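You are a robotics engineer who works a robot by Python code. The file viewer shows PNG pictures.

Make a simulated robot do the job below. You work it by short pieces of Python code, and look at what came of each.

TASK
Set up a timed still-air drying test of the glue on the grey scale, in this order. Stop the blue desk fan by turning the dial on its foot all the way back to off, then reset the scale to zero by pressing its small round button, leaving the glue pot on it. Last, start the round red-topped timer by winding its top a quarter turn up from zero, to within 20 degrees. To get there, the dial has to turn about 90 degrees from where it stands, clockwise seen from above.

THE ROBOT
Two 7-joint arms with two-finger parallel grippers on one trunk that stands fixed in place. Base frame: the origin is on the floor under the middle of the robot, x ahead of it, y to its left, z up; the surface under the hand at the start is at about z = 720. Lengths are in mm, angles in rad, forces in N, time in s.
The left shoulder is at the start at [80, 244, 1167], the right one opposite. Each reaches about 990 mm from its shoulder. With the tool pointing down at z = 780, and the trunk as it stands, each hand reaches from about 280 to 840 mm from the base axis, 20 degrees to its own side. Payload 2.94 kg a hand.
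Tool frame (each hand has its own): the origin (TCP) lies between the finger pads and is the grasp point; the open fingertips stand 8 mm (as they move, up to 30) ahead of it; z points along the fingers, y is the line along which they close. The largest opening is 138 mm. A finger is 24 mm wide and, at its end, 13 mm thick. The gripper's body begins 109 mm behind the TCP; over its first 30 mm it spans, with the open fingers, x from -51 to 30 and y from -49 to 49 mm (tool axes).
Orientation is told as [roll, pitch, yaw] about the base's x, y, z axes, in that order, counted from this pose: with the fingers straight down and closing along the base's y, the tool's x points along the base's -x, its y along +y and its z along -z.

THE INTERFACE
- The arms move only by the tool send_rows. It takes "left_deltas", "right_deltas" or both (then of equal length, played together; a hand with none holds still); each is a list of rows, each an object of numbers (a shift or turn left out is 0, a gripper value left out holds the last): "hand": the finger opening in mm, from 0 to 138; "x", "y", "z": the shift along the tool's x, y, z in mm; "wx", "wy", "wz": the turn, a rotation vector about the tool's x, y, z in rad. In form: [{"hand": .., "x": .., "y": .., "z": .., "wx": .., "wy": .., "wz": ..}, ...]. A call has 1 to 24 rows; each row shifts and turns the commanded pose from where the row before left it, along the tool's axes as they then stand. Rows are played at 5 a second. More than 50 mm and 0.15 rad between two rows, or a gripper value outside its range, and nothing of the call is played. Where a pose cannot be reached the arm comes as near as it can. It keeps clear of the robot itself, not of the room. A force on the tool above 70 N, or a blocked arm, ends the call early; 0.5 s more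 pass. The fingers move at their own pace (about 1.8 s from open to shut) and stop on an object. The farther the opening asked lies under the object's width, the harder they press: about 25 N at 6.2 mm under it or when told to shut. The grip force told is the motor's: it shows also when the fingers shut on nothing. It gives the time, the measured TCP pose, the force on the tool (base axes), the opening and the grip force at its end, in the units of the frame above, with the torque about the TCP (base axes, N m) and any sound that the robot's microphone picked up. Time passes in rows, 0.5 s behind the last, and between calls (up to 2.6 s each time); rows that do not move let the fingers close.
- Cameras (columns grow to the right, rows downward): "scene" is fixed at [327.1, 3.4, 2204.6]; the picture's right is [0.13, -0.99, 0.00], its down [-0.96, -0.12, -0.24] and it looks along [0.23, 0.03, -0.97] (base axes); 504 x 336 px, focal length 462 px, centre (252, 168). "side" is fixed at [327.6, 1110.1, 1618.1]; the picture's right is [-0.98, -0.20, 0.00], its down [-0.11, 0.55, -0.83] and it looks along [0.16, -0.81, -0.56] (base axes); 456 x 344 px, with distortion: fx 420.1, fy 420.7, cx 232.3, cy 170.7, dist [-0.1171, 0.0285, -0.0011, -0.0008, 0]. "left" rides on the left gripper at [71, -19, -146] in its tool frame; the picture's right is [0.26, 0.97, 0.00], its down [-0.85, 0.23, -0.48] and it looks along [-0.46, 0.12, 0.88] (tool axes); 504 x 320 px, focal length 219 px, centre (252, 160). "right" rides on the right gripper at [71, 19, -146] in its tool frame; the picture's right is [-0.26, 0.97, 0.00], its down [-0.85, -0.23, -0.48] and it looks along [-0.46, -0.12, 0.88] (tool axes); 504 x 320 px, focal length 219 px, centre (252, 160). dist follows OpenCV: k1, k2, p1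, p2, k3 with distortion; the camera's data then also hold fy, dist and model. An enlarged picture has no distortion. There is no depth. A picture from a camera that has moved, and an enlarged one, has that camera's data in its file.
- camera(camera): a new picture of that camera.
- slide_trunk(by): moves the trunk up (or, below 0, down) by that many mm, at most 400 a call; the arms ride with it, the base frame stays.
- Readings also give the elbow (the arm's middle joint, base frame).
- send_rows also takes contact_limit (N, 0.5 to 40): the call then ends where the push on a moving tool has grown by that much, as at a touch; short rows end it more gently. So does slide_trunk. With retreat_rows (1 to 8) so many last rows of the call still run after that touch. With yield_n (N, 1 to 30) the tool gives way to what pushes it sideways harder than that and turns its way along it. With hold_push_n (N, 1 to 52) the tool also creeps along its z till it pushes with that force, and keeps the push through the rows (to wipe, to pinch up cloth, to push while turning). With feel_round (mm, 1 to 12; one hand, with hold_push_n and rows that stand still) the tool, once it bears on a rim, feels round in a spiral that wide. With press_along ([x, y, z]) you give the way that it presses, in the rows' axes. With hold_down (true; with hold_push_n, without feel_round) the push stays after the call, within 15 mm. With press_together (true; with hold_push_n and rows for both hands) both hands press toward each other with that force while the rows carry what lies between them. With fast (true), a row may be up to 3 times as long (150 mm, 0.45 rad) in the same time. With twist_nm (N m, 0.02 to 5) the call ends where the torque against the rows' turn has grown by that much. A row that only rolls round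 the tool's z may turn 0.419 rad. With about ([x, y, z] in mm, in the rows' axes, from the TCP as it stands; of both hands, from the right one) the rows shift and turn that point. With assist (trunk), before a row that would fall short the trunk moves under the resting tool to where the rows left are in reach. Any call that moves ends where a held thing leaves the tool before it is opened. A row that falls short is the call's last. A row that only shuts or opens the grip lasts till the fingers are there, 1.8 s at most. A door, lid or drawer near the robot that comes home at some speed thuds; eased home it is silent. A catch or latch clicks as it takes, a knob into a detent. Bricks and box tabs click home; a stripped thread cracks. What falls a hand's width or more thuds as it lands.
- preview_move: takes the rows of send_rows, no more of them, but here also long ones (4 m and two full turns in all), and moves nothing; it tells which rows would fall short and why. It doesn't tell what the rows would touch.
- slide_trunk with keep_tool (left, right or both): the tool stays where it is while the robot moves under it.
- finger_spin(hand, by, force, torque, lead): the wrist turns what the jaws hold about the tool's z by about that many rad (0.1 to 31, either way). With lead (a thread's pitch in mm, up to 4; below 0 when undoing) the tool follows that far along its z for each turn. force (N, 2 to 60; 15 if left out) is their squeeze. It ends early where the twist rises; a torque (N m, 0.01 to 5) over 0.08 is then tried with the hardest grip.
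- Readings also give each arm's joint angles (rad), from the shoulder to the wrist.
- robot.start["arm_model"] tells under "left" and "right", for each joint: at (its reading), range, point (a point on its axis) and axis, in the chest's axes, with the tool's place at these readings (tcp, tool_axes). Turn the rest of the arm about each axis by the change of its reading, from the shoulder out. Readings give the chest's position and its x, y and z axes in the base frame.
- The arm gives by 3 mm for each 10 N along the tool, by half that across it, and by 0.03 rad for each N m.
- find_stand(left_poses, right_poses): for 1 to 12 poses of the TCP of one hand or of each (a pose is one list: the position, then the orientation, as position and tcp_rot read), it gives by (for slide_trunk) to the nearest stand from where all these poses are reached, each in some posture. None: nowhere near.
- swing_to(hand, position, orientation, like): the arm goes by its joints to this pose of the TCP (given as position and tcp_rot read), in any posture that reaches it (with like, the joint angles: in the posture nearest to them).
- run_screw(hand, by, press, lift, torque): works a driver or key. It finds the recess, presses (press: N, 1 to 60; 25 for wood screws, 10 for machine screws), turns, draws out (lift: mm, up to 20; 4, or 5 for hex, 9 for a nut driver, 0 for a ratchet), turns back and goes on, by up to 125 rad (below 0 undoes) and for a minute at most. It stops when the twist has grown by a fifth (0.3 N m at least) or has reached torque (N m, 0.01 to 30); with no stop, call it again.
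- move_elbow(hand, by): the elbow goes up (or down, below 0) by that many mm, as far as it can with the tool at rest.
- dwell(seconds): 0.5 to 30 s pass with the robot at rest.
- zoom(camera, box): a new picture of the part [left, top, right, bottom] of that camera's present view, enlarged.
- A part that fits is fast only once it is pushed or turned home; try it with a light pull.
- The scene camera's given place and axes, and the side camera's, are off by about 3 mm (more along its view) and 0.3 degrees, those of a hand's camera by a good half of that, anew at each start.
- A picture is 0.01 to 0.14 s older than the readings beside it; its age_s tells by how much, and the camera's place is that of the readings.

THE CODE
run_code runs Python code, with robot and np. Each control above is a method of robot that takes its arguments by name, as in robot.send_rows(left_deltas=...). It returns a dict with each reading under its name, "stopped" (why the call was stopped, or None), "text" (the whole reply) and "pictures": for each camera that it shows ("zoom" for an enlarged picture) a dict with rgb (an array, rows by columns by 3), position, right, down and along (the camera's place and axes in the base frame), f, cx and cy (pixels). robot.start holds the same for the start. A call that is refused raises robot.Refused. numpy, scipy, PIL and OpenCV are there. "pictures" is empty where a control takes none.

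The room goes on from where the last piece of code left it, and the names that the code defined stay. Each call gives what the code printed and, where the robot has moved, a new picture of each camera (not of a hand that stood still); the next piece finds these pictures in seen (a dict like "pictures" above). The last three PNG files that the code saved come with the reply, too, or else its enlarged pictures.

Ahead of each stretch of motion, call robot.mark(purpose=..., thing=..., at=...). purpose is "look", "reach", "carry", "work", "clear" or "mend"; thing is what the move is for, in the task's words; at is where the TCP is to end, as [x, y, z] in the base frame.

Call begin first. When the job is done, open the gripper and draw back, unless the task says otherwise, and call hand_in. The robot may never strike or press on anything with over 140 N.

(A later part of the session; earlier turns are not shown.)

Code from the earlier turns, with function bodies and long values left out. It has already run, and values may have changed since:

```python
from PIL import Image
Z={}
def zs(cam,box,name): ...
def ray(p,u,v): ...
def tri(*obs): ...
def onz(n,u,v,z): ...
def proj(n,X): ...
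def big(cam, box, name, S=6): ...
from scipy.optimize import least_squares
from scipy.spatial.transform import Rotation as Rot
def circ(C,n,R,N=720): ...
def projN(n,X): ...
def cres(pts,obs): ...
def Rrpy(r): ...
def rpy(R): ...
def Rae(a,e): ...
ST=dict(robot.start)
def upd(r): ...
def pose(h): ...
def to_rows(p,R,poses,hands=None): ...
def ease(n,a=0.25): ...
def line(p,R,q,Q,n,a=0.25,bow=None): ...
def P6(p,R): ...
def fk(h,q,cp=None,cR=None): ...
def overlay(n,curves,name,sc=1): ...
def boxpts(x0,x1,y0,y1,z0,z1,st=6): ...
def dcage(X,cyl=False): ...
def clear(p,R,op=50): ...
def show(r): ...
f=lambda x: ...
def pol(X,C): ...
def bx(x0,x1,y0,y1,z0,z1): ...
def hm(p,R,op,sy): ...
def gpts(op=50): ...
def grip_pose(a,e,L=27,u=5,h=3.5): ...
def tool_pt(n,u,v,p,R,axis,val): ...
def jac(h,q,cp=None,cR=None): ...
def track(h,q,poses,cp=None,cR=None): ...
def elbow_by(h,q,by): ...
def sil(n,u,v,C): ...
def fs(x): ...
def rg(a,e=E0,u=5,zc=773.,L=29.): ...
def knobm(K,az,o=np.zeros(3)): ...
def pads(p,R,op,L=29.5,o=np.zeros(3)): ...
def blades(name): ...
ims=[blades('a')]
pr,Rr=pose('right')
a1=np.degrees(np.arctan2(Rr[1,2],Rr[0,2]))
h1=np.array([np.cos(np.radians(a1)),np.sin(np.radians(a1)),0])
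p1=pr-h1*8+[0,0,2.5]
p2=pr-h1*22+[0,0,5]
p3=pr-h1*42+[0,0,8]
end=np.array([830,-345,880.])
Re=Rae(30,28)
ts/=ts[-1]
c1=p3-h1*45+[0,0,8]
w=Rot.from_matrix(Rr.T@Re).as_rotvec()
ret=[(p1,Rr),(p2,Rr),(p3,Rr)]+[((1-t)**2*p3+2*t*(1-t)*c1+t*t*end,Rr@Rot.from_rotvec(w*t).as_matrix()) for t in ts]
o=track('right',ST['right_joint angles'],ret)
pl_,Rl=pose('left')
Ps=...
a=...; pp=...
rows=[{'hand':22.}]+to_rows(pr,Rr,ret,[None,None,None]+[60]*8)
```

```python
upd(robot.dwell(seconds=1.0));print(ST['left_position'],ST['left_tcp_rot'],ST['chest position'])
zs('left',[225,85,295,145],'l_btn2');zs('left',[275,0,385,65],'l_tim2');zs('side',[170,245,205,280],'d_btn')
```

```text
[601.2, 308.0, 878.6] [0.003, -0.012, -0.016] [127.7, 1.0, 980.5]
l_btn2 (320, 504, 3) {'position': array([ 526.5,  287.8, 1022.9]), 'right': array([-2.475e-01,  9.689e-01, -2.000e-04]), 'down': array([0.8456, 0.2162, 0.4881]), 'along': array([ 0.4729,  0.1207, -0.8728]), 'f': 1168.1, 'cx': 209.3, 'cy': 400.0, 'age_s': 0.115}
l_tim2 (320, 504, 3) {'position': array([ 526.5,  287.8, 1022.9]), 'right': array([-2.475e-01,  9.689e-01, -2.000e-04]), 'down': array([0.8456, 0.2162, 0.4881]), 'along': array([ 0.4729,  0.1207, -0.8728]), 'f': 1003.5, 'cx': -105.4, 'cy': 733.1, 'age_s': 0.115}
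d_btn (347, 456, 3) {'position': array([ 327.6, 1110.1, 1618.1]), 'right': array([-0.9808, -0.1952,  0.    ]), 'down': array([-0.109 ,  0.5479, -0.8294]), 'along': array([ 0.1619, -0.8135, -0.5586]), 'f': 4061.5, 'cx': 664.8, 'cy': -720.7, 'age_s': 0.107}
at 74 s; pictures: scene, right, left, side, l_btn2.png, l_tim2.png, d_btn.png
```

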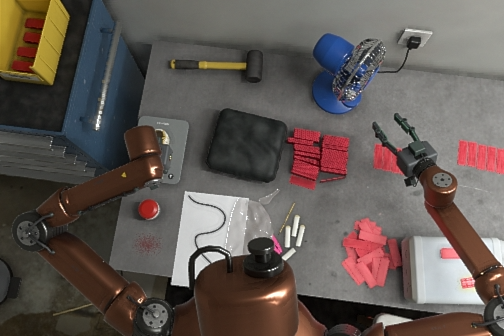

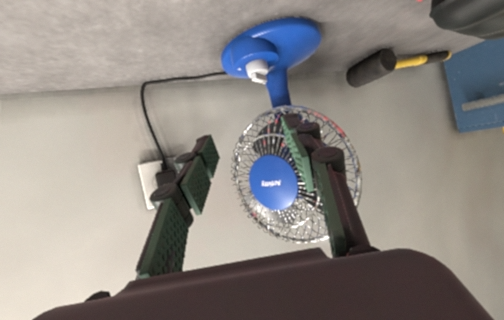

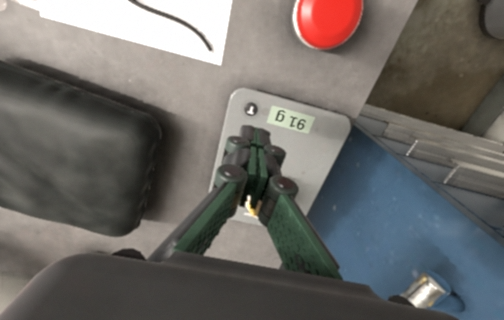

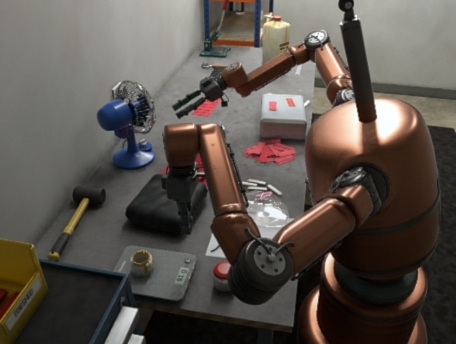

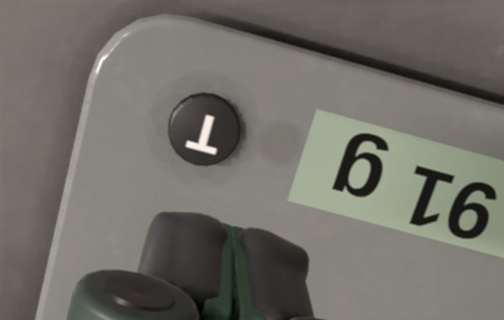

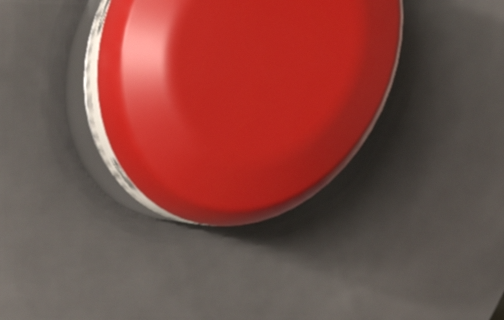

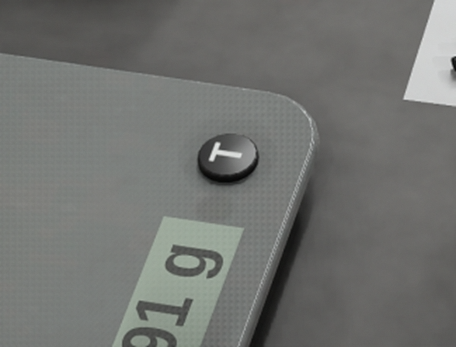

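```python
print(ST['text'])
for i in range(3):
    r=upd(robot.dwell(seconds=0.6));print(r['time'],r['left_position'],r['left_tcp_rot'],r['right_position'],r['chest position'],r['chest axes'][0],r['chest axes'][2])
print(r['text'])
```

```text
time: 73.5
left_position: [601.2, 308.0, 878.6]
left_tcp_rot: [0.003, -0.012, -0.016]
left_wrist_force: [0.7, 0.3, -0.1]
left_mean force: [-0.57, -0.18, -0.14]
left_moment: [0.0, 0.1, 0.02]
left_opening: 0.2
left_grasp_force: 19.4
left_joint angles: [1.379, 1.414, -0.555, 2.159, 1.847, -1.901, 1.115]
left_elbow: [347.2, 558.2, 1018.6]
right_position: [811.7, -336.1, 888.6]
right_tcp_rot: [-0.022, -1.098, 0.553]
right_wrist_force: [0.8, 0.8, -0.3]
right_mean force: [-0.32, -0.07, 0.24]
right_moment: [0.02, -0.08, 0.0]
right_opening: 59.5
right_grasp_force: 0.0
right_joint angles: [2.056, 1.709, -2.093, 1.892, 0.169, 0.049, 1.553]
right_elbow: [265.1, -577.0, 1100.5]
trunk travel left (down, up): [-149.0, 586.0]
chest position: [127.7, 1.0, 980.5]
chest axes: [[0.9523, 0.0, -0.3052], [0.0, 1.0, 0.0], [0.3052, 0.0, 0.9523]]
74.1 [626.9, 309.2, 866.9] [-0.002, 0.017, 0.002] [839.7, -343.4, 871.4] [121.6, -0.0, 980.3] [0.9547, 0.0001, -0.2976] [0.2976, -0.0002, 0.9547]
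74.7 [612.8, 309.2, 873.5] [0.005, 0.0, 0.002] [825.3, -344.5, 883.2] [131.2, 0.8, 981.1] [0.9514, 0.0, -0.308] [0.308, -0.0001, 0.9514]
75.3 [620.1, 308.7, 868.5] [-0.002, 0.012, 0.001] [832.3, -343.6, 874.9] [108.5, 0.2, 979.6] [0.9585, 0.0001, -0.2853] [0.2853, -0.0001, 0.9585]
time: 75.3
left_position: [620.1, 308.7, 868.5]
left_tcp_rot: [-0.002, 0.012, 0.001]
left_wrist_force: [0.4, -0.5, 0.0]
left_mean force: [0.65, 0.06, 0.09]
left_moment: [-0.04, 0.05, -0.01]
left_opening: 0.2
left_grasp_force: 19.5
left_joint angles: [1.4, 1.318, -0.623, 2.012, 1.773, -1.929, 1.058]
left_elbow: [375.5, 542.1, 999.9]
right_position: [832.3, -343.6, 874.9]
right_tcp_rot: [-0.004, -1.075, 0.529]
right_wrist_force: [0.7, 0.4, 0.0]
right_mean force: [0.41, -0.25, -0.14]
right_moment: [-0.01, -0.01, 0.01]
right_opening: 59.5
right_grasp_force: 0.0
right_joint angles: [1.988, 1.592, -2.066, 1.738, 0.227, 0.105, 1.546]
right_elbow: [306.4, -564.1, 1092.5]
trunk travel left (down, up): [-149.0, 586.0]
chest position: [108.5, 0.2, 979.6]
chest axes: [[0.9585, 0.0001, -0.2853], [-0.0001, 1.0, 0.0001], [0.2853, -0.0001, 0.9585]]
at 75 s; pictures: scene, right, left, side
```

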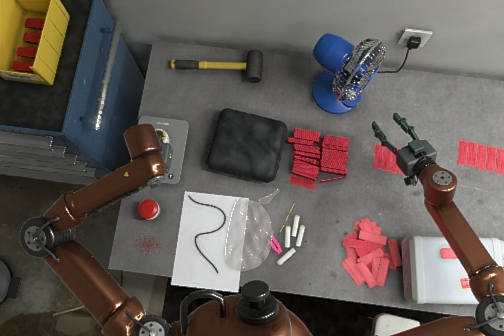

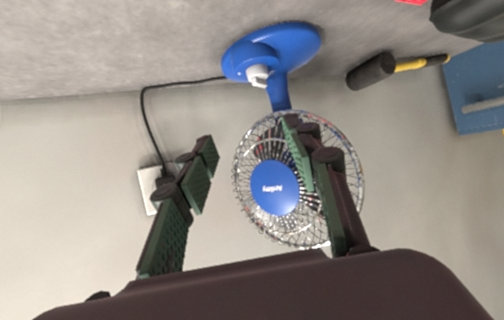

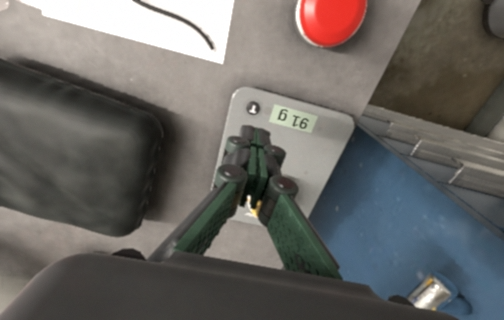

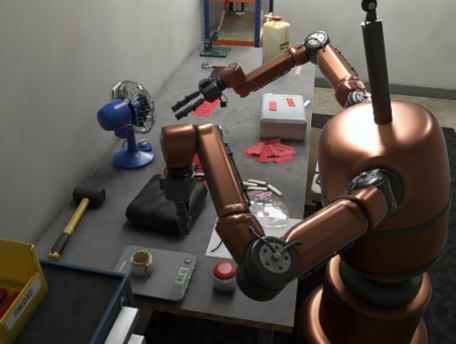

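```python
for i in range(10):
    r=upd(robot.dwell(seconds=0.5));print(r['time'],r['left_position'],r['right_position'],r['chest position'],r['right_joint angles'])
```

```text
75.8 [618.8, 308.5, 871.5] [830.3, -343.0, 879.6] [122.6, 0.5, 979.3] [2.016, 1.646, -2.073, 1.803, 0.204, 0.077, 1.548]
76.3 [612.6, 310.4, 874.4] [822.9, -343.9, 883.4] [98.8, 0.5, 979.5] [1.99, 1.599, -2.068, 1.744, 0.225, 0.101, 1.546]
76.9 [619.0, 309.6, 871.7] [829.6, -344.2, 879.4] [111.8, 0.3, 979.9] [2.0, 1.614, -2.068, 1.766, 0.216, 0.091, 1.548]
77.4 [616.4, 309.1, 871.6] [828.5, -343.6, 877.8] [103.3, 0.0, 978.5] [1.986, 1.588, -2.066, 1.735, 0.229, 0.105, 1.546]
77.9 [613.5, 309.5, 875.5] [824.3, -344.1, 884.2] [99.4, -0.1, 979.0] [1.99, 1.595, -2.066, 1.74, 0.227, 0.101, 1.546]
78.4 [615.4, 308.5, 874.6] [828.3, -344.4, 881.0] [98.7, -0.3, 979.4] [1.991, 1.59, -2.072, 1.733, 0.227, 0.105, 1.55]
78.9 [616.8, 309.5, 874.9] [827.8, -344.4, 883.8] [99.1, 0.1, 977.8] [1.997, 1.588, -2.075, 1.733, 0.227, 0.105, 1.552]
79.4 [616.8, 309.4, 874.7] [827.8, -344.5, 883.6] [99.2, 0.0, 977.8] [1.997, 1.588, -2.075, 1.733, 0.227, 0.105, 1.552]
79.9 [616.8, 309.5, 874.7] [827.7, -344.6, 883.6] [99.2, 0.0, 977.8] [1.997, 1.588, -2.075, 1.733, 0.227, 0.105, 1.552]
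80.4 [616.8, 309.5, 874.7] [827.8, -344.6, 883.6] [99.2, 0.0, 977.8] [1.997, 1.588, -2.075, 1.733, 0.227, 0.105, 1.552]
at 80 s; pictures: scene, right, left, side
```

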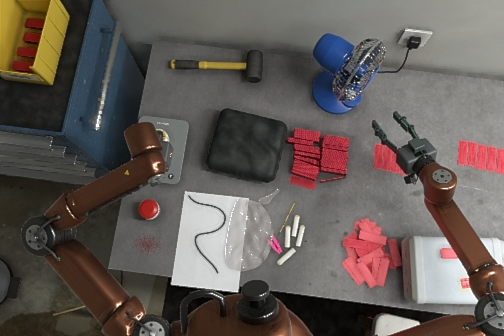

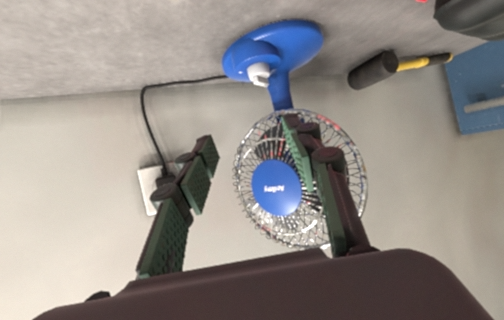

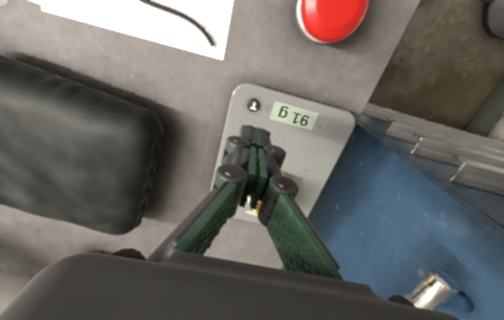

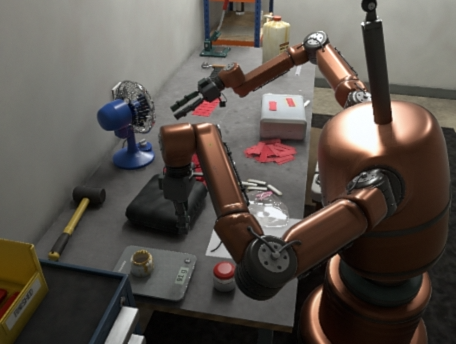

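```python
def sv(h,q): return np.linalg.svd(jac(h,q)[2])[1][-2:].round(3)
print('right now',sv('right',ST['right_joint angles']),'start',sv('right',robot.start['right_joint angles']),'at knob',sv('right',[1.47,0.876,-1.393,1.492,0.131,-1.183,1.752]),'left now',sv('left',ST['left_joint angles']))
pr,Rr=pose('right')
for P,a,e in(([828,-345,884],30,50),([828,-345,900],0,45),([800,-330,900],10,55),([828,-345,920],0,30),([828,-345,884],10,60)):
    o=track('right',ST['right_joint angles'],line(pr,Rr,P,Rae(a,e),10));print(P,a,e,o[-1][0].round(2),o[-1][1].round(),sv('right',o[-1][0]),clear(np.array(P),Rae(a,e),60))
zs('left',[225,80,295,140],'l_btn3');zs('left',[285,0,385,60],'l_tim3')
```

```text
right now [0.193 0.086] start [0.37  0.146] at knob [0.318 0.178] left now [0.26 0.19]
[828, -345, 884] 30 50 [ 2.59  1.2  -2.88  1.49  0.14  0.47  2.01] [ 359. -457. 1215.] [0.251 0.158] {'fing': (90, 75, 855), 'body': (155, 140, 947), 'cam': (239, 222, 928)}
[828, -345, 900] 0 45 [ 2.78  1.   -3.06  1.83  0.67 -0.08  2.06] [ 350. -389. 1275.] [0.216 0.146] {'fing': (74, 68, 872), 'body': (137, 117, 954), 'cam': (205, 185, 930)}
[800, -330, 900] 10 55 [ 2.82  0.9  -3.21  1.72  0.41  0.3   2.25] [ 349. -357. 1291.] [0.26 0.18] {'fing': (89, 72, 870), 'body': (150, 129, 971), 'cam': (229, 208, 958)}
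[828, -345, 920] 0 30 [ 2.43  1.46 -2.42  1.98  0.48 -0.58  1.79] [ 321. -525. 1164.] [0.207 0.15 ] {'fing': (70, 67, 896), 'body': (158, 137, 947), 'cam': (214, 193, 908)}
[828, -345, 884] 10 60 [ 2.7   0.83 -3.21  1.52  0.39  0.48  2.33] [ 386. -339. 1268.] [0.299 0.165] {'fing': (84, 71, 854), 'body': (123, 105, 962), 'cam': (204, 184, 955)}
l_btn3 (320, 504, 3) {'position': array([ 546.,  289., 1021.]), 'right': array([-0.2649,  0.9643, -0.0014]), 'down': array([0.8488, 0.2338, 0.4743]), 'along': array([ 0.4576,  0.1245, -0.8803]), 'f': 1168.1, 'cx': 209.3, 'cy': 426.7, 'age_s': 0.104}
l_tim3 (320, 504, 3) {'position': array([ 546.,  289., 1021.]), 'right': array([-0.2649,  0.9643, -0.0014]), 'down': array([0.8488, 0.2338, 0.4743]), 'along': array([ 0.4576,  0.1245, -0.8803]), 'f': 1103.9, 'cx': -166.3, 'cy': 806.4, 'age_s': 0.104}
at 80 s; pictures: l_btn3.png, l_tim3.png
```

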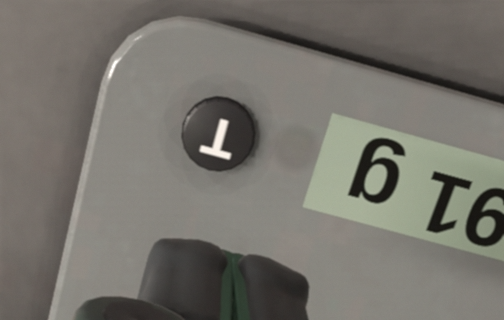

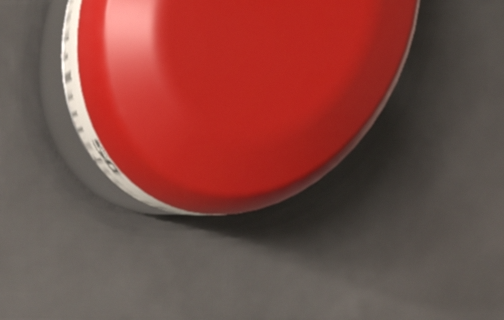

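```python
pl_,Rl=pose('left')
print(tool_pt('l_btn3',236,254,pl_,Rl,0,11.5),tool_pt('l_btn3',236,254,pl_,Rl,2,28.3))
print(tri(('l_btn3',219,134),('d_btn',227,155)),onz('l_btn3',219,134,742),onz('l_tips',226,81,742),onz('l_scale',212,56,742),onz('l_btn3',182,130,742),onz('l_btn3',257,138,742))
B=onz('l_btn3',219,134,742)+[-1.0,-1.2,0];print(B)
tgt=np.array([B[0],B[1],742+28.5+14])
path=line(pl_,Rl,tgt,Rrpy([0,0,0]),7,a=0.35)
robot.mark(purpose='reach',thing="the scale's small round button",at=[float(v) for v in tgt.round()])
show(robot.send_rows(left_deltas=to_rows(pl_,Rl,path)))
zs('left',[215,85,305,160],'l_btn4');zs('side',[160,235,215,290],'d_btn4')
```

```text
[11.5 -0.1 26.4] [10.9  0.1 28.3]
(array([615.5, 309.8, 742.6]), [1.8, 1.8]) [613.8 309.6 742. ] [613.7 310.8 742. ] [614.6 310.7 742. ] [615.2 300.9 742. ] [612.3 318.7 742. ]
[612.8 308.4 742. ]
stopped None
time: 82.5
left_position: [611.8, 307.0, 784.8]
left_tcp_rot: [-0.002, 0.002, 0.001]
left_wrist_force: [0.0, -1.0, -0.4]
left_moment: [0.01, 0.03, 0.01]
left_opening: 0.2
left_grasp_force: 19.5
left_joint angles: [1.309, 1.354, -0.819, 2.084, 1.646, -1.693, 1.038]
left_elbow: [353.2, 553.6, 995.1]
right_position: [827.6, -344.4, 884.1]
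right_tcp_rot: [-0.012, -1.084, 0.535]
right_wrist_force: [-0.7, 0.1, -0.5]
right_moment: [0.0, 0.01, -0.01]
right_opening: 59.5
right_grasp_force: 0.0
right_joint angles: [1.925, 1.576, -2.018, 1.724, 0.243, 0.098, 1.525]
right_elbow: [307.1, -562.9, 1097.7]
left joints allow a turn about the tool's z of: [4.014, -1.92]
trunk travel left (down, up): [-155.0, 579.0]
chest position: [95.8, -0.7, 988.8]
chest axes: [[0.9637, 0.0, -0.2672], [0.0, 1.0, 0.0], [0.2672, 0.0, 0.9637]]
l_btn4 (320, 504, 3) {'position': array([540.4, 288.9, 929.9]), 'right': array([-0.2647,  0.9643, -0.001 ]), 'down': array([0.8485, 0.2334, 0.475 ]), 'along': array([ 0.4582,  0.1249, -0.88  ]), 'f': 934.5, 'cx': 217.9, 'cy': 320.0, 'age_s': 0.098}
d_btn4 (347, 456, 3) {'position': array([ 327.6, 1110.1, 1618.1]), 'right': array([-0.9808, -0.1952,  0.    ]), 'down': array([-0.109 ,  0.5479, -0.8294]), 'along': array([ 0.1619, -0.8135, -0.5586]), 'f': 2586.3, 'cx': 506.6, 'cy': -396.8, 'age_s': 0.09}
at 82 s; pictures: scene, left, side, l_btn4.png, d_btn4.png
```

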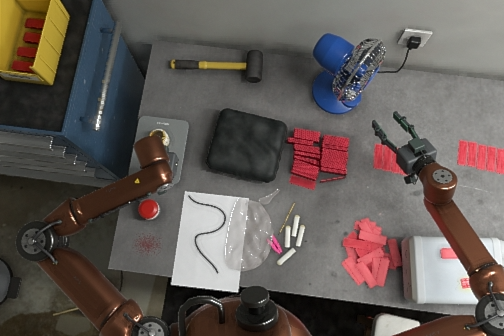

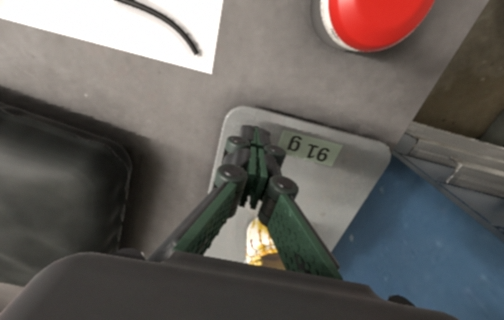

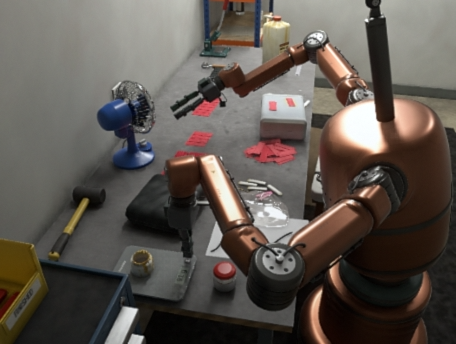

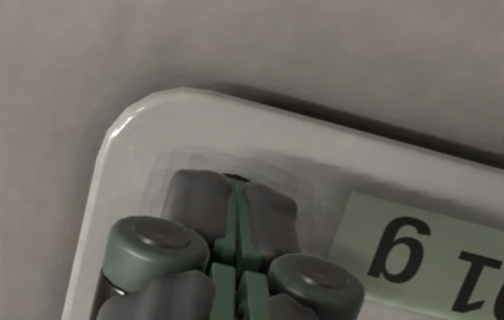

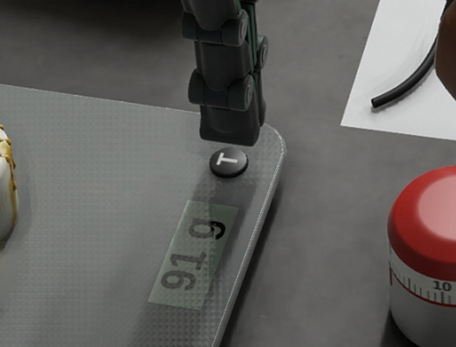

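```python
rows=[{'x':-1.6,'y':0.8,'z':5.},{'x':-1.2,'y':0.6,'z':4.},{'z':2.5}]+[{'z':1.3}]*8+[{'z':-8.},{'z':-16.},{'z':-12.}]
robot.mark(purpose='work',thing="the scale's small round button",at=[614,309,769])
show(robot.send_rows(left_deltas=rows,contact_limit=6,retreat_rows=3))
zs('left',[215,85,345,180],'l_btn5');zs('side',[110,235,250,315],'d_btn5')
```

```text
stopped None
time: 86.6
left_position: [614.3, 309.3, 798.8]
left_tcp_rot: [-0.002, 0.0, 0.001]
left_wrist_force: [0.2, 0.5, -0.2]
left_moment: [-0.04, 0.0, 0.01]
left_opening: 0.2
left_grasp_force: 19.7
left_joint angles: [1.328, 1.353, -0.803, 2.066, 1.665, -1.719, 1.031]
left_elbow: [356.7, 553.4, 999.1]
right_position: [827.5, -344.4, 884.0]
right_tcp_rot: [-0.012, -1.084, 0.535]
right_wrist_force: [-0.5, 0.7, 0.7]
right_moment: [-0.02, 0.01, 0.02]
right_opening: 59.5
right_grasp_force: 0.0
right_joint angles: [1.923, 1.576, -2.018, 1.724, 0.243, 0.098, 1.525]
right_elbow: [307.1, -562.9, 1097.7]
left joints allow a turn about the tool's z of: [4.014, -1.92]
trunk travel left (down, up): [-155.0, 579.0]
chest position: [95.7, -0.8, 988.8]
chest axes: [[0.9637, 0.0, -0.2671], [0.0, 1.0, 0.0001], [0.2671, -0.0001, 0.9637]]
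heard: click
l_btn5 (320, 504, 3) {'position': array([543.6, 289.7, 944.9]), 'right': array([-0.264 ,  0.9645, -0.0018]), 'down': array([0.8485, 0.2331, 0.4751]), 'along': array([ 0.4586,  0.1239, -0.8799]), 'f': 737.8, 'cx': 157.7, 'cy': 252.6, 'age_s': 0.108}
d_btn5 (347, 456, 3) {'position': array([ 327.6, 1110.1, 1618.1]), 'right': array([-0.9808, -0.1952,  0.    ]), 'down': array([-0.109 ,  0.5479, -0.8294]), 'along': array([ 0.1619, -0.8135, -0.5586]), 'f': 1337.5, 'cx': 398.5, 'cy': -164.4, 'age_s': 0.1}
at 87 s; pictures: scene, left, side, l_btn5.png, d_btn5.png
```

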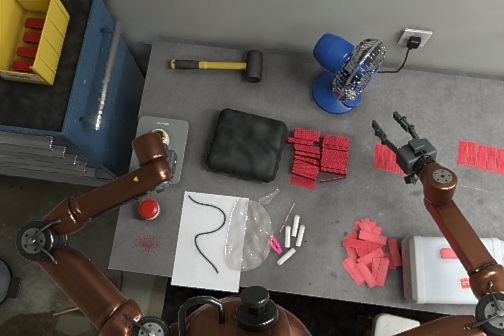

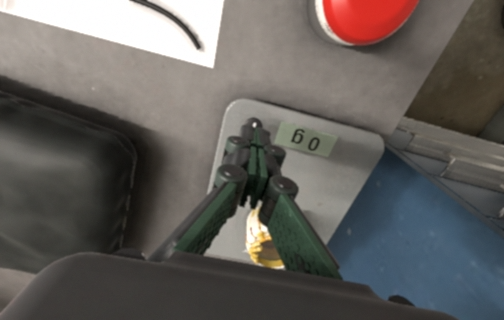

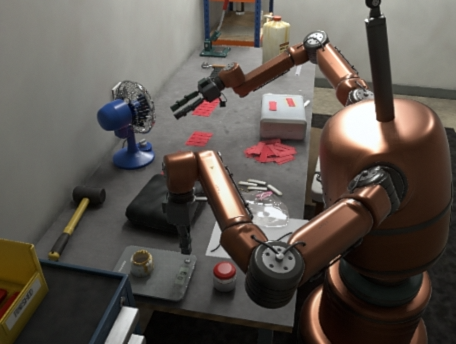

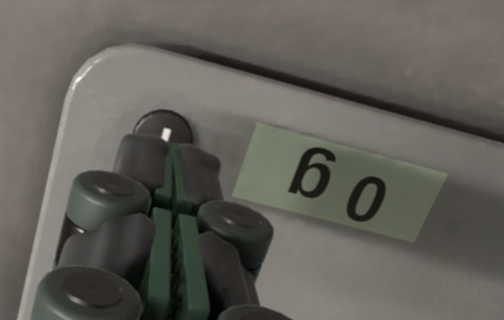

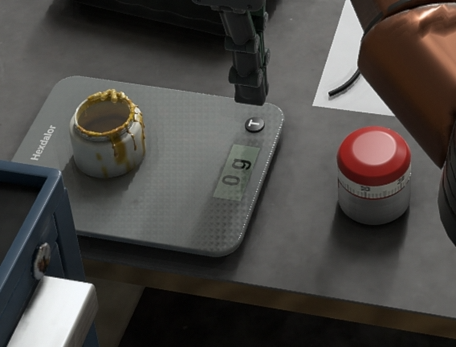

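```python
zs('left',[300,0,430,60],'l_tim5')
Z['L5']=seen['left']
# side view rings (front arcs)
seam=[(135,183),(150,204),(175,221),(205,229),(235,230),(265,225),(295,210),(315,186)]
band=[(133,150),(150,174),(175,190),(205,197),(235,197),(265,192),(295,178),(315,152)]
bot=[(137,245),(155,270),(185,288),(225,294),(265,288),(298,270),(315,243)]
flat=[(171,100),(185,70),(225,57),(265,70),(279,98),(265,128),(225,141),(185,130)]
sc_red=[(148,170),(170,105),(245,73),(310,95),(344,160),(325,225),(250,265),(185,245)]
sc_bot=[(369,175),(360,220),(335,255),(300,276),(270,282)]
def ft(x):
    cx,cy,R,zs_,zb,zf,rf=x
    return np.r_[cres(circ([cx,cy,zs_],[0,0,1],R),{'d_timer':seam}),cres(circ([cx,cy,zb],[0,0,1],R),{'d_timer':band}),cres(circ([cx,cy,721],[0,0,1],R-0.5),{'d_timer':bot}),cres(circ([cx,cy,zf],[0,0,1],rf),{'d_timer':flat})]
s=least_squares(ft,[500,352,31.5,750,764,782,18]);print(s.x.round(1),np.abs(ft(s.x)).max().round(1))
f=lambda x:cres(circ([x[0],x[1],721],[0,0,1],31),{'s_timer':sc_bot});s2=least_squares(f,[500,352]);print('scene',s2.x.round(1),f(s2.x).round(1))
lb=[(81,10),(78,60),(86,105),(108,155),(145,193),(190,211)]
f=lambda x:cres(circ([x[0],x[1],s.x[4]],[0,0,1],s.x[2]),{'l_tim3':lb+[(250,211),(320,182),(375,120),(410,40)]});s3=least_squares(f,[500,352]);print('hand',s3.x.round(1),f(s3.x).round(1))
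```

```text
l_tim5 (320, 504, 3) {'position': array([543.6, 289.7, 944.9]), 'right': array([-0.264 ,  0.9645, -0.0018]), 'down': array([0.8485, 0.2331, 0.4751]), 'along': array([ 0.4586,  0.1239, -0.8799]), 'f': 849.1, 'cx': -186.1, 'cy': 620.3, 'age_s': 0.108}
[499.9 349.4  32.4 752.7 768.1 779.5  18.2] 0.5
scene [502.4 354.7] [0.3 0.2 0.2 0.  0.2]
hand [494.7 355.4] [0.9 0.5 0.3 0.1 0.3 0.  0.1 0.4 0.6 1.3]
at 87 s; pictures: l_tim5.png
```

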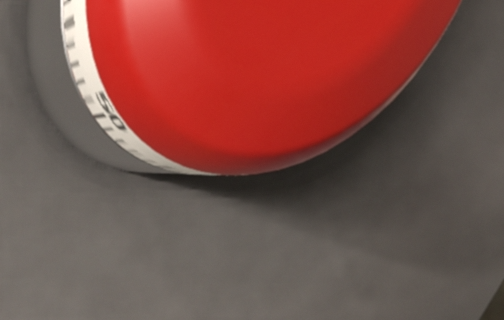

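```python
pl_,Rl=pose('left');Rd=Rrpy([0,0,0])
T=np.array([495.5,353.5]);P3=np.array([T[0],T[1],822.]);P1=pl_+[-15,5,55];P2=P3+[15,-5,45]
path=[((1-t)**3*pl_+3*t*(1-t)**2*P1+3*t*t*(1-t)*P2+t**3*P3,Rd) for t in ease(11,0.3)]
print([P.round().tolist() for P,_ in path])
robot.mark(purpose='reach',thing='round red-topped timer',at=[float(v) for v in P3])
show(robot.send_rows(left_deltas=to_rows(pl_,Rl,path,[92]*11)))
zs('left',[165,60,335,190],'l_tim6');zs('side',[190,235,260,298],'d_tim6')
```

```text
[[612.0, 310.0, 805.0], [607.0, 312.0, 815.0], [597.0, 315.0, 827.0], [582.0, 321.0, 838.0], [564.0, 328.0, 846.0], [546.0, 335.0, 849.0], [528.0, 342.0, 848.0], [512.0, 347.0, 842.0], [503.0, 351.0, 834.0], [498.0, 353.0, 827.0], [496.0, 354.0, 822.0]]
stopped None
time: 89.3
left_position: [495.7, 354.9, 823.2]
left_tcp_rot: [0.002, -0.003, -0.003]
left_wrist_force: [-0.3, 1.6, -0.4]
left_moment: [-0.01, -0.04, 0.02]
left_opening: 92.2
left_grasp_force: 0.1
left_joint angles: [1.197, 1.756, -0.691, 2.396, 1.864, -1.548, 1.016]
left_elbow: [229.9, 598.0, 1078.2]
right_position: [827.5, -344.4, 884.2]
right_tcp_rot: [-0.012, -1.084, 0.535]
right_wrist_force: [0.4, -0.5, 0.5]
right_moment: [0.0, -0.01, 0.0]
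right_opening: 59.5
right_grasp_force: 0.1
right_joint angles: [1.915, 1.574, -2.011, 1.723, 0.244, 0.098, 1.522]
right_elbow: [307.1, -565.8, 1098.1]
left joints allow a turn about the tool's z of: [4.014, -1.92]
trunk travel left (down, up): [-155.0, 579.0]
chest position: [95.5, -0.2, 989.6]
chest axes: [[0.9641, 0.0, -0.2655], [0.0, 1.0, 0.0], [0.2655, 0.0, 0.9641]]
l_tim6 (320, 504, 3) {'position': array([425.1, 335.5, 967.5]), 'right': array([-0.2598,  0.9656,  0.0037]), 'down': array([0.8489, 0.2265, 0.4775]), 'along': array([ 0.4603,  0.1272, -0.8786]), 'f': 539.1, 'cx': 256.9, 'cy': 246.2, 'age_s': 0.104}
d_tim6 (347, 456, 3) {'position': array([ 327.6, 1110.1, 1618.1]), 'right': array([-0.9808, -0.1952,  0.    ]), 'down': array([-0.109 ,  0.5479, -0.8294]), 'along': array([ 0.1619, -0.8135, -0.5586]), 'f': 2264.3, 'cx': 267.8, 'cy': -347.4, 'age_s': 0.096}
at 89 s; pictures: scene, left, side, l_tim6.png, d_tim6.png
```

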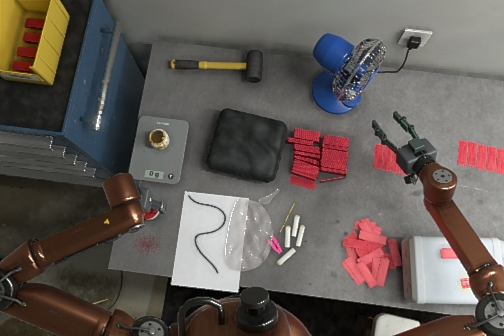

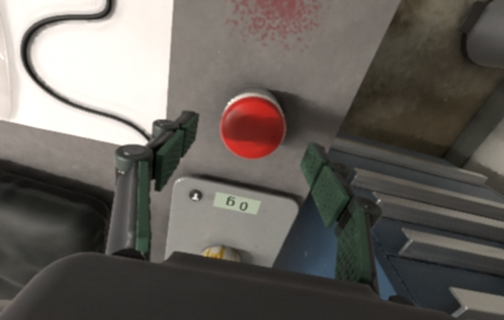

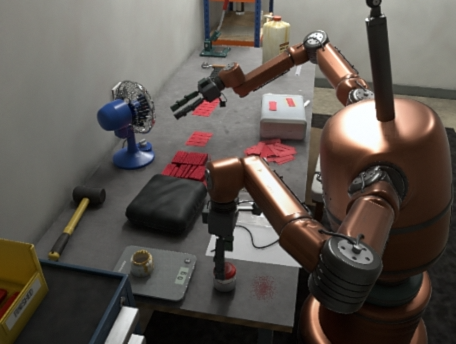

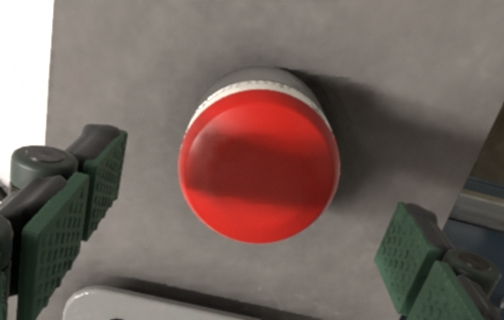

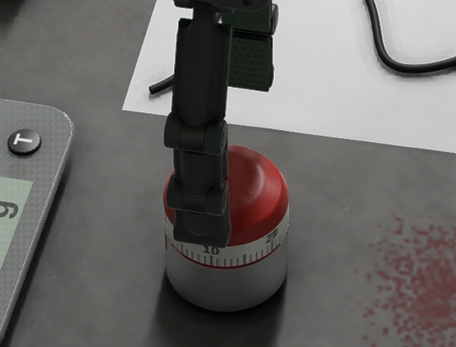

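```python
pl_,Rl=pose('left')
print('tips',tool_pt('l_tim6',126,131,pl_,Rl,0,11.5),tool_pt('l_tim6',399,202,pl_,Rl,0,11.5),tool_pt('l_tim6',117,198,pl_,Rl,0,-11.5),tool_pt('l_tim6',374,261,pl_,Rl,0,-11.5))
print('tips on y',tool_pt('l_tim6',126,131,pl_,Rl,1,-46.1),tool_pt('l_tim6',399,202,pl_,Rl,1,46.1))
red=[(179,165),(190,128),(220,99),(260,89),(300,100),(328,128),(339,165),(327,208),(295,236),(260,243),(220,232),(190,203)]
f=lambda x:cres(circ([x[0],x[1],768],[0,0,1],x[2]),{'l_tim6':red});s3=least_squares(f,[500,352,32]);print('hand',s3.x.round(1),f(s3.x).round(1))
f=lambda x:np.r_[cres(circ(x[:3],[0,0,1],x[3]),{'l_tim6':red,'l_tim3':lb,'l_tim5':[(75,20),(84,65),(110,108),(150,148),(200,170)]})];s4=least_squares(f,[500,352,768,32]);print('hand3',s4.x.round(1),f(s4.x).round(1))
o=np.array([4.,-3,0])
overlay('d_tim6',[(circ([499.9,349.4,z],[0,0,1],32.4),(0,255,0)) for z in(721,752.7,768)]+pads(pl_,Rl,92.2,25,o)+[(pl_+o+bx(-12,12,46,59,0,25)@Rl.T,(0,255,255))],'o1',2)
```

```text
tips [ 11.5 -46.4  25. ] [11.5 47.4 24.5] [-11.5 -45.5  23.1] [-11.5  46.7  22.4]
tips on y [ 12.1 -46.1  23.4] [12.6 46.1 21.3]
hand [497.2 356.7  31.5] [0.  0.1 0.3 0.3 0.  0.4 0.4 0.1 0.6 0.2 0.3 0.4]
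hand3 [496.4 355.6 769.5  31.3] [1.  1.2 0.7 0.3 0.1 0.  0.4 1.1 1.3 0.7 0.2 0.9 0.6 0.6 0.3 0.2 0.  0.7
 2.  1.6 0.3 1.4 1.7]
at 89 s; pictures: o1.png
```

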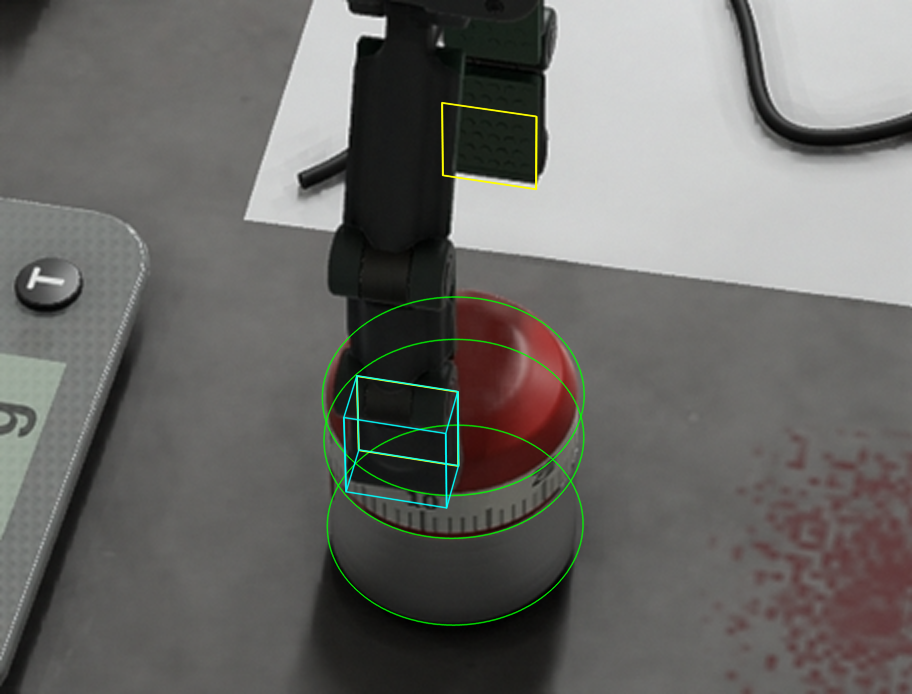

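```python
G=np.array([496.,355.,784.5])
path=line(pl_,Rl,G,Rd,5,a=0.4)
rows=to_rows(pl_,Rl,path,[92,88,82,78,76])+[{'hand':54.},{}]
robot.mark(purpose='reach',thing='round red-topped timer',at=[float(v) for v in G])
show(robot.send_rows(left_deltas=rows))
zs('left',[185,85,325,215],'l_tim7');zs('side',[202,256,248,298],'d_tim7')
```

```text
stopped None
time: 91.8
left_position: [496.4, 354.0, 784.3]
left_tcp_rot: [0.004, 0.004, -0.003]
left_wrist_force: [-0.4, 1.0, 0.9]
left_mean force: [-0.31, 0.67, 0.41]
left_moment: [0.04, 0.0, -0.03]
left_opening: 61.2
left_grasp_force: 24.4
left_joint angles: [1.126, 1.728, -0.737, 2.416, 1.761, -1.489, 1.031]
left_elbow: [237.2, 600.3, 1061.0]
right_position: [827.4, -344.4, 884.2]
right_tcp_rot: [-0.012, -1.084, 0.535]
right_wrist_force: [-0.8, 0.4, -1.1]
right_mean force: [-0.09, -0.27, -0.09]
right_moment: [0.0, 0.0, 0.03]
right_opening: 59.5
right_grasp_force: 0.1
right_joint angles: [1.913, 1.574, -2.009, 1.723, 0.244, 0.098, 1.522]
right_elbow: [306.1, -565.3, 1098.5]
left joints allow a turn about the tool's z of: [4.014, -1.92]
trunk travel left (down, up): [-155.0, 579.0]
chest position: [95.5, -0.2, 989.6]
chest axes: [[0.9641, 0.0001, -0.2655], [-0.0001, 1.0, 0.0], [0.2655, 0.0, 0.9641]]
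l_tim7 (320, 504, 3) {'position': array([425.3, 333.3, 928.4]), 'right': array([-0.2603,  0.9655,  0.0057]), 'down': array([0.8508, 0.2266, 0.4741]), 'along': array([ 0.4564,  0.1282, -0.8805]), 'f': 539.1, 'cx': 244.6, 'cy': 184.6, 'age_s': 0.1}
d_tim7 (347, 456, 3) {'position': array([ 327.6, 1110.1, 1618.1]), 'right': array([-0.9808, -0.1952,  0.    ]), 'down': array([-0.109 ,  0.5479, -0.8294]), 'along': array([ 0.1619, -0.8135, -0.5586]), 'f': 3387.3, 'cx': 287.2, 'cy': -690.9, 'age_s': 0.092}
at 92 s; pictures: scene, left, side, l_tim7.png, d_tim7.png
```

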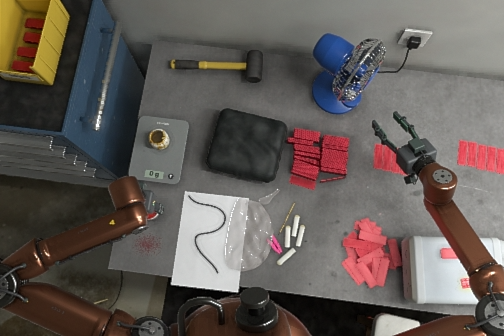

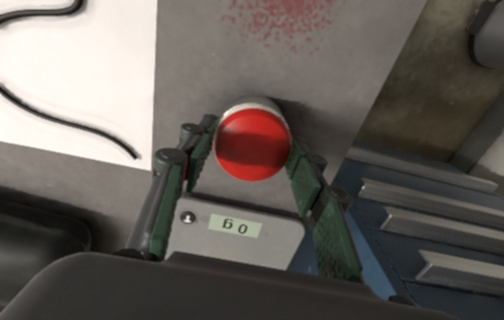

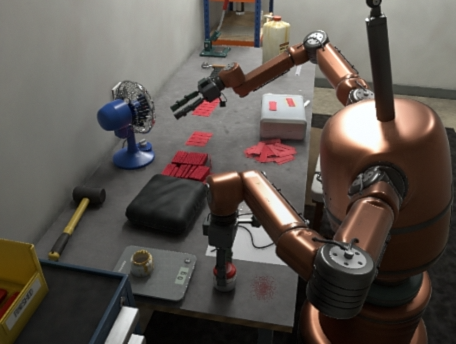

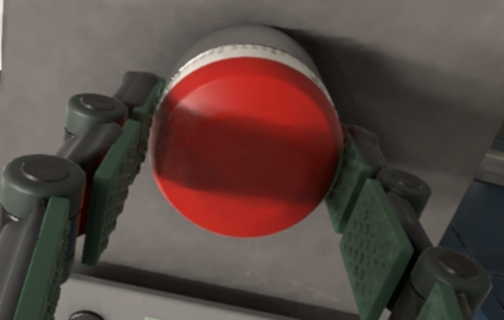

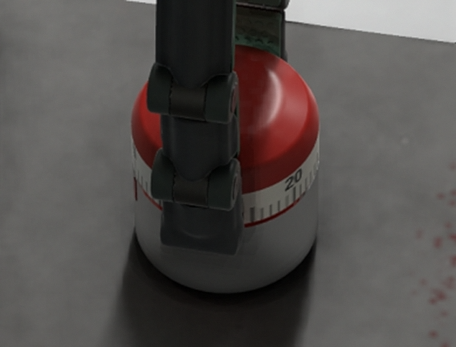

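```python
pl_,Rl=pose('left')
zs('side',[214,270,234,288],'d_tim8')
o=np.array([3.5,-4.6,0])
overlay('d_tim8',[(circ([499.9,349.4,z],[0,0,1],32.4),(0,255,0)) for z in(752.7,)]+[(pl_+o+bx(-12,12,31,44,0,28)@Rl.T,(0,255,255))],'o1',2)
im=Z['d_tim8']['rgb'].astype(float);Image.fromarray((255*(im/255)**0.55).astype(np.uint8)).resize((912,694)).save('o2.png')
```

```text
d_tim8 (347, 456, 3) {'position': array([ 327.6, 1110.1, 1618.1]), 'right': array([-0.9808, -0.1952,  0.    ]), 'down': array([-0.109 ,  0.5479, -0.8294]), 'along': array([ 0.1619, -0.8135, -0.5586]), 'f': 6197.5, 'cx': 351.2, 'cy': -1436.2, 'age_s': 0.092}
at 92 s; pictures: d_tim8.png, o1.png, o2.png
```

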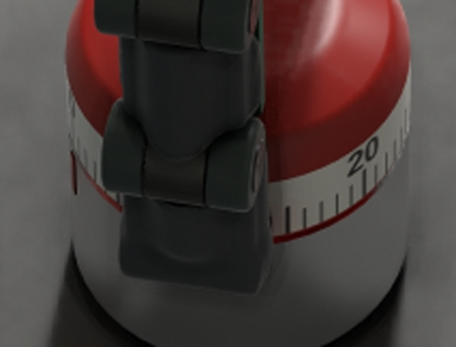

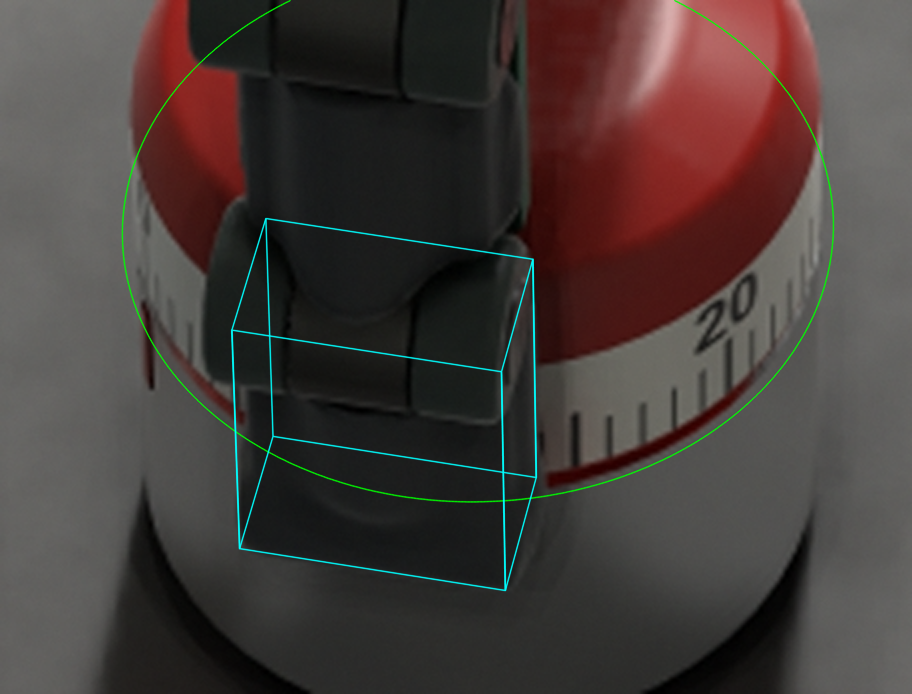

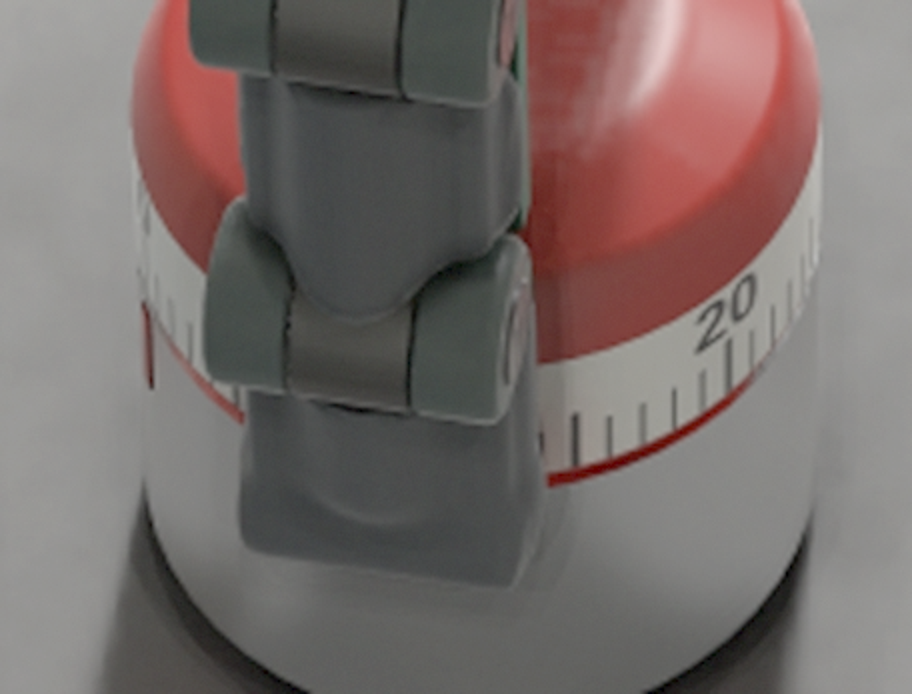

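```python
robot.mark(purpose='work',thing="round red-topped timer's top",at=[496,355,784])
rows=[{},{}]+[{'wz':w} for w in(0.05,0.1,0.11,0.1,0.07)]
show(robot.send_rows(left_deltas=rows,hold_push_n=12,hold_down=True))
c=zs('side',[202,256,248,298],'d_tim9')
Image.fromarray((255*(np.hstack([Z['d_tim7']['rgb'],c['rgb']])/255)**0.6).astype(np.uint8)).save('cmp.png')
```

```text
stopped None
time: 93.8
left_position: [496.5, 354.0, 784.3]
left_tcp_rot: [0.008, 0.003, -0.426]
left_wrist_force: [-3.5, 0.3, 12.1]
left_still pressing with: 12
left_moment: [-0.01, 0.15, 0.0]
left_opening: 61.2
left_grasp_force: 24.2
left_joint angles: [1.108, 1.726, -0.719, 2.416, 1.756, -1.491, 0.609]
left_elbow: [236.2, 600.7, 1058.1]
right_position: [826.0, -344.0, 882.8]
right_tcp_rot: [-0.012, -1.085, 0.534]
right_wrist_force: [1.1, 0.2, 1.0]
right_moment: [0.02, 0.0, -0.01]
right_opening: 59.5
right_grasp_force: 0.0
right_joint angles: [1.913, 1.574, -2.009, 1.723, 0.244, 0.098, 1.522]
right_elbow: [308.5, -565.6, 1096.3]
left joints allow a turn about the tool's z of: [3.491, -2.269]
trunk travel left (down, up): [-155.0, 579.0]
chest position: [94.0, -1.0, 989.4]
chest axes: [[0.9643, 0.0002, -0.2648], [-0.0001, 1.0, 0.0004], [0.2648, -0.0004, 0.9643]]
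d_tim9 (347, 456, 3) {'position': array([ 327.6, 1110.1, 1618.1]), 'right': array([-0.9808, -0.1952,  0.    ]), 'down': array([-0.109 ,  0.5479, -0.8294]), 'along': array([ 0.1619, -0.8135, -0.5586]), 'f': 3387.3, 'cx': 287.2, 'cy': -690.9, 'age_s': 0.122}
at 94 s; pictures: scene, left, side, d_tim9.png, cmp.png
```

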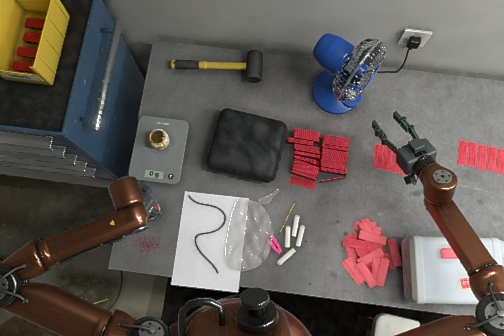

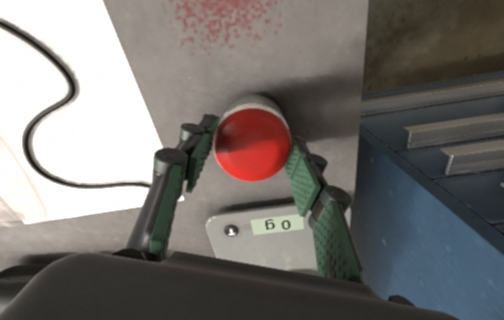

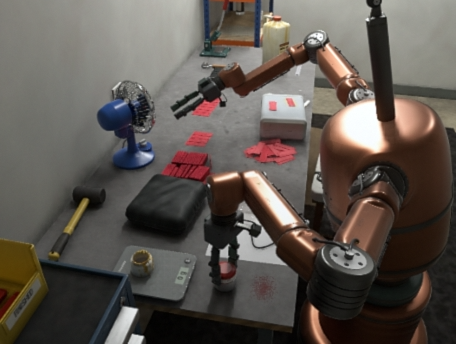

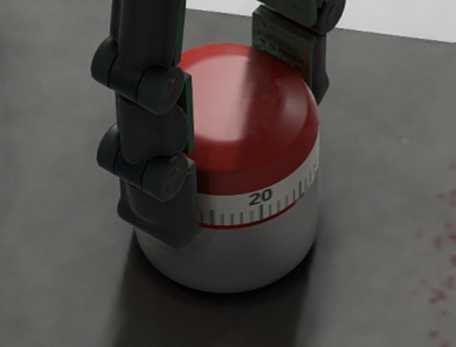

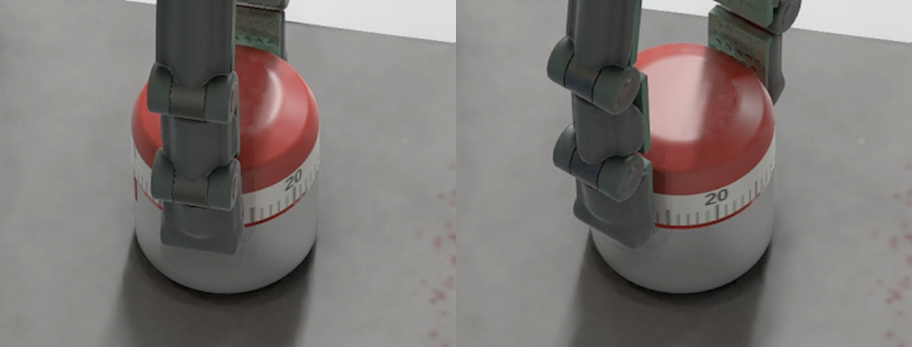

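```python
ws=np.array([0.06,0.11,0.13,0.13,0.13,0.13,0.13,0.13,0.11,0.08,0.04]);ws*= (np.radians(91.5)-0.423)/ws.sum()
robot.mark(purpose='work',thing="round red-topped timer's top",at=[496,355,784])
show(robot.send_rows(left_deltas=[{'wz':float(w)} for w in ws],hold_push_n=12))
c=zs('side',[202,256,248,298],'d_tim10')
Image.fromarray((255*(np.hstack([Z['d_timer']['rgb'],c['rgb']])/255)**0.6).astype(np.uint8)).save('cmp.png')
```

```text
stopped None
time: 96.6
left_position: [496.6, 354.0, 784.3]
left_tcp_rot: [0.003, 0.004, -1.597]
left_wrist_force: [-0.9, 1.5, 12.0]
left_moment: [0.02, -0.1, 0.0]
left_opening: 61.2
left_grasp_force: 24.1
left_joint angles: [1.065, 1.723, -0.67, 2.416, 1.752, -1.494, -0.564]
left_elbow: [238.3, 602.9, 1056.6]
right_position: [826.1, -344.2, 882.8]
right_tcp_rot: [-0.012, -1.085, 0.534]
right_wrist_force: [0.6, -0.3, 0.1]
right_moment: [0.01, -0.01, -0.02]
right_opening: 59.5
right_grasp_force: 0.0
right_joint angles: [1.913, 1.574, -2.009, 1.723, 0.244, 0.098, 1.522]
right_elbow: [305.2, -562.0, 1095.5]
left joints allow a turn about the tool's z of: [2.443, -3.491]
trunk travel left (down, up): [-155.0, 579.0]
chest position: [94.2, -1.0, 989.3]
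chest axes: [[0.9643, 0.0001, -0.2649], [0.0, 1.0, 0.0003], [0.2649, -0.0003, 0.9643]]
d_tim10 (347, 456, 3) {'position': array([ 327.6, 1110.1, 1618.1]), 'right': array([-0.9808, -0.1952,  0.    ]), 'down': array([-0.109 ,  0.5479, -0.8294]), 'along': array([ 0.1619, -0.8135, -0.5586]), 'f': 3387.3, 'cx': 287.2, 'cy': -690.9, 'age_s': 0.101}
at 97 s; pictures: scene, left, side, d_tim10.png, cmp.png
```

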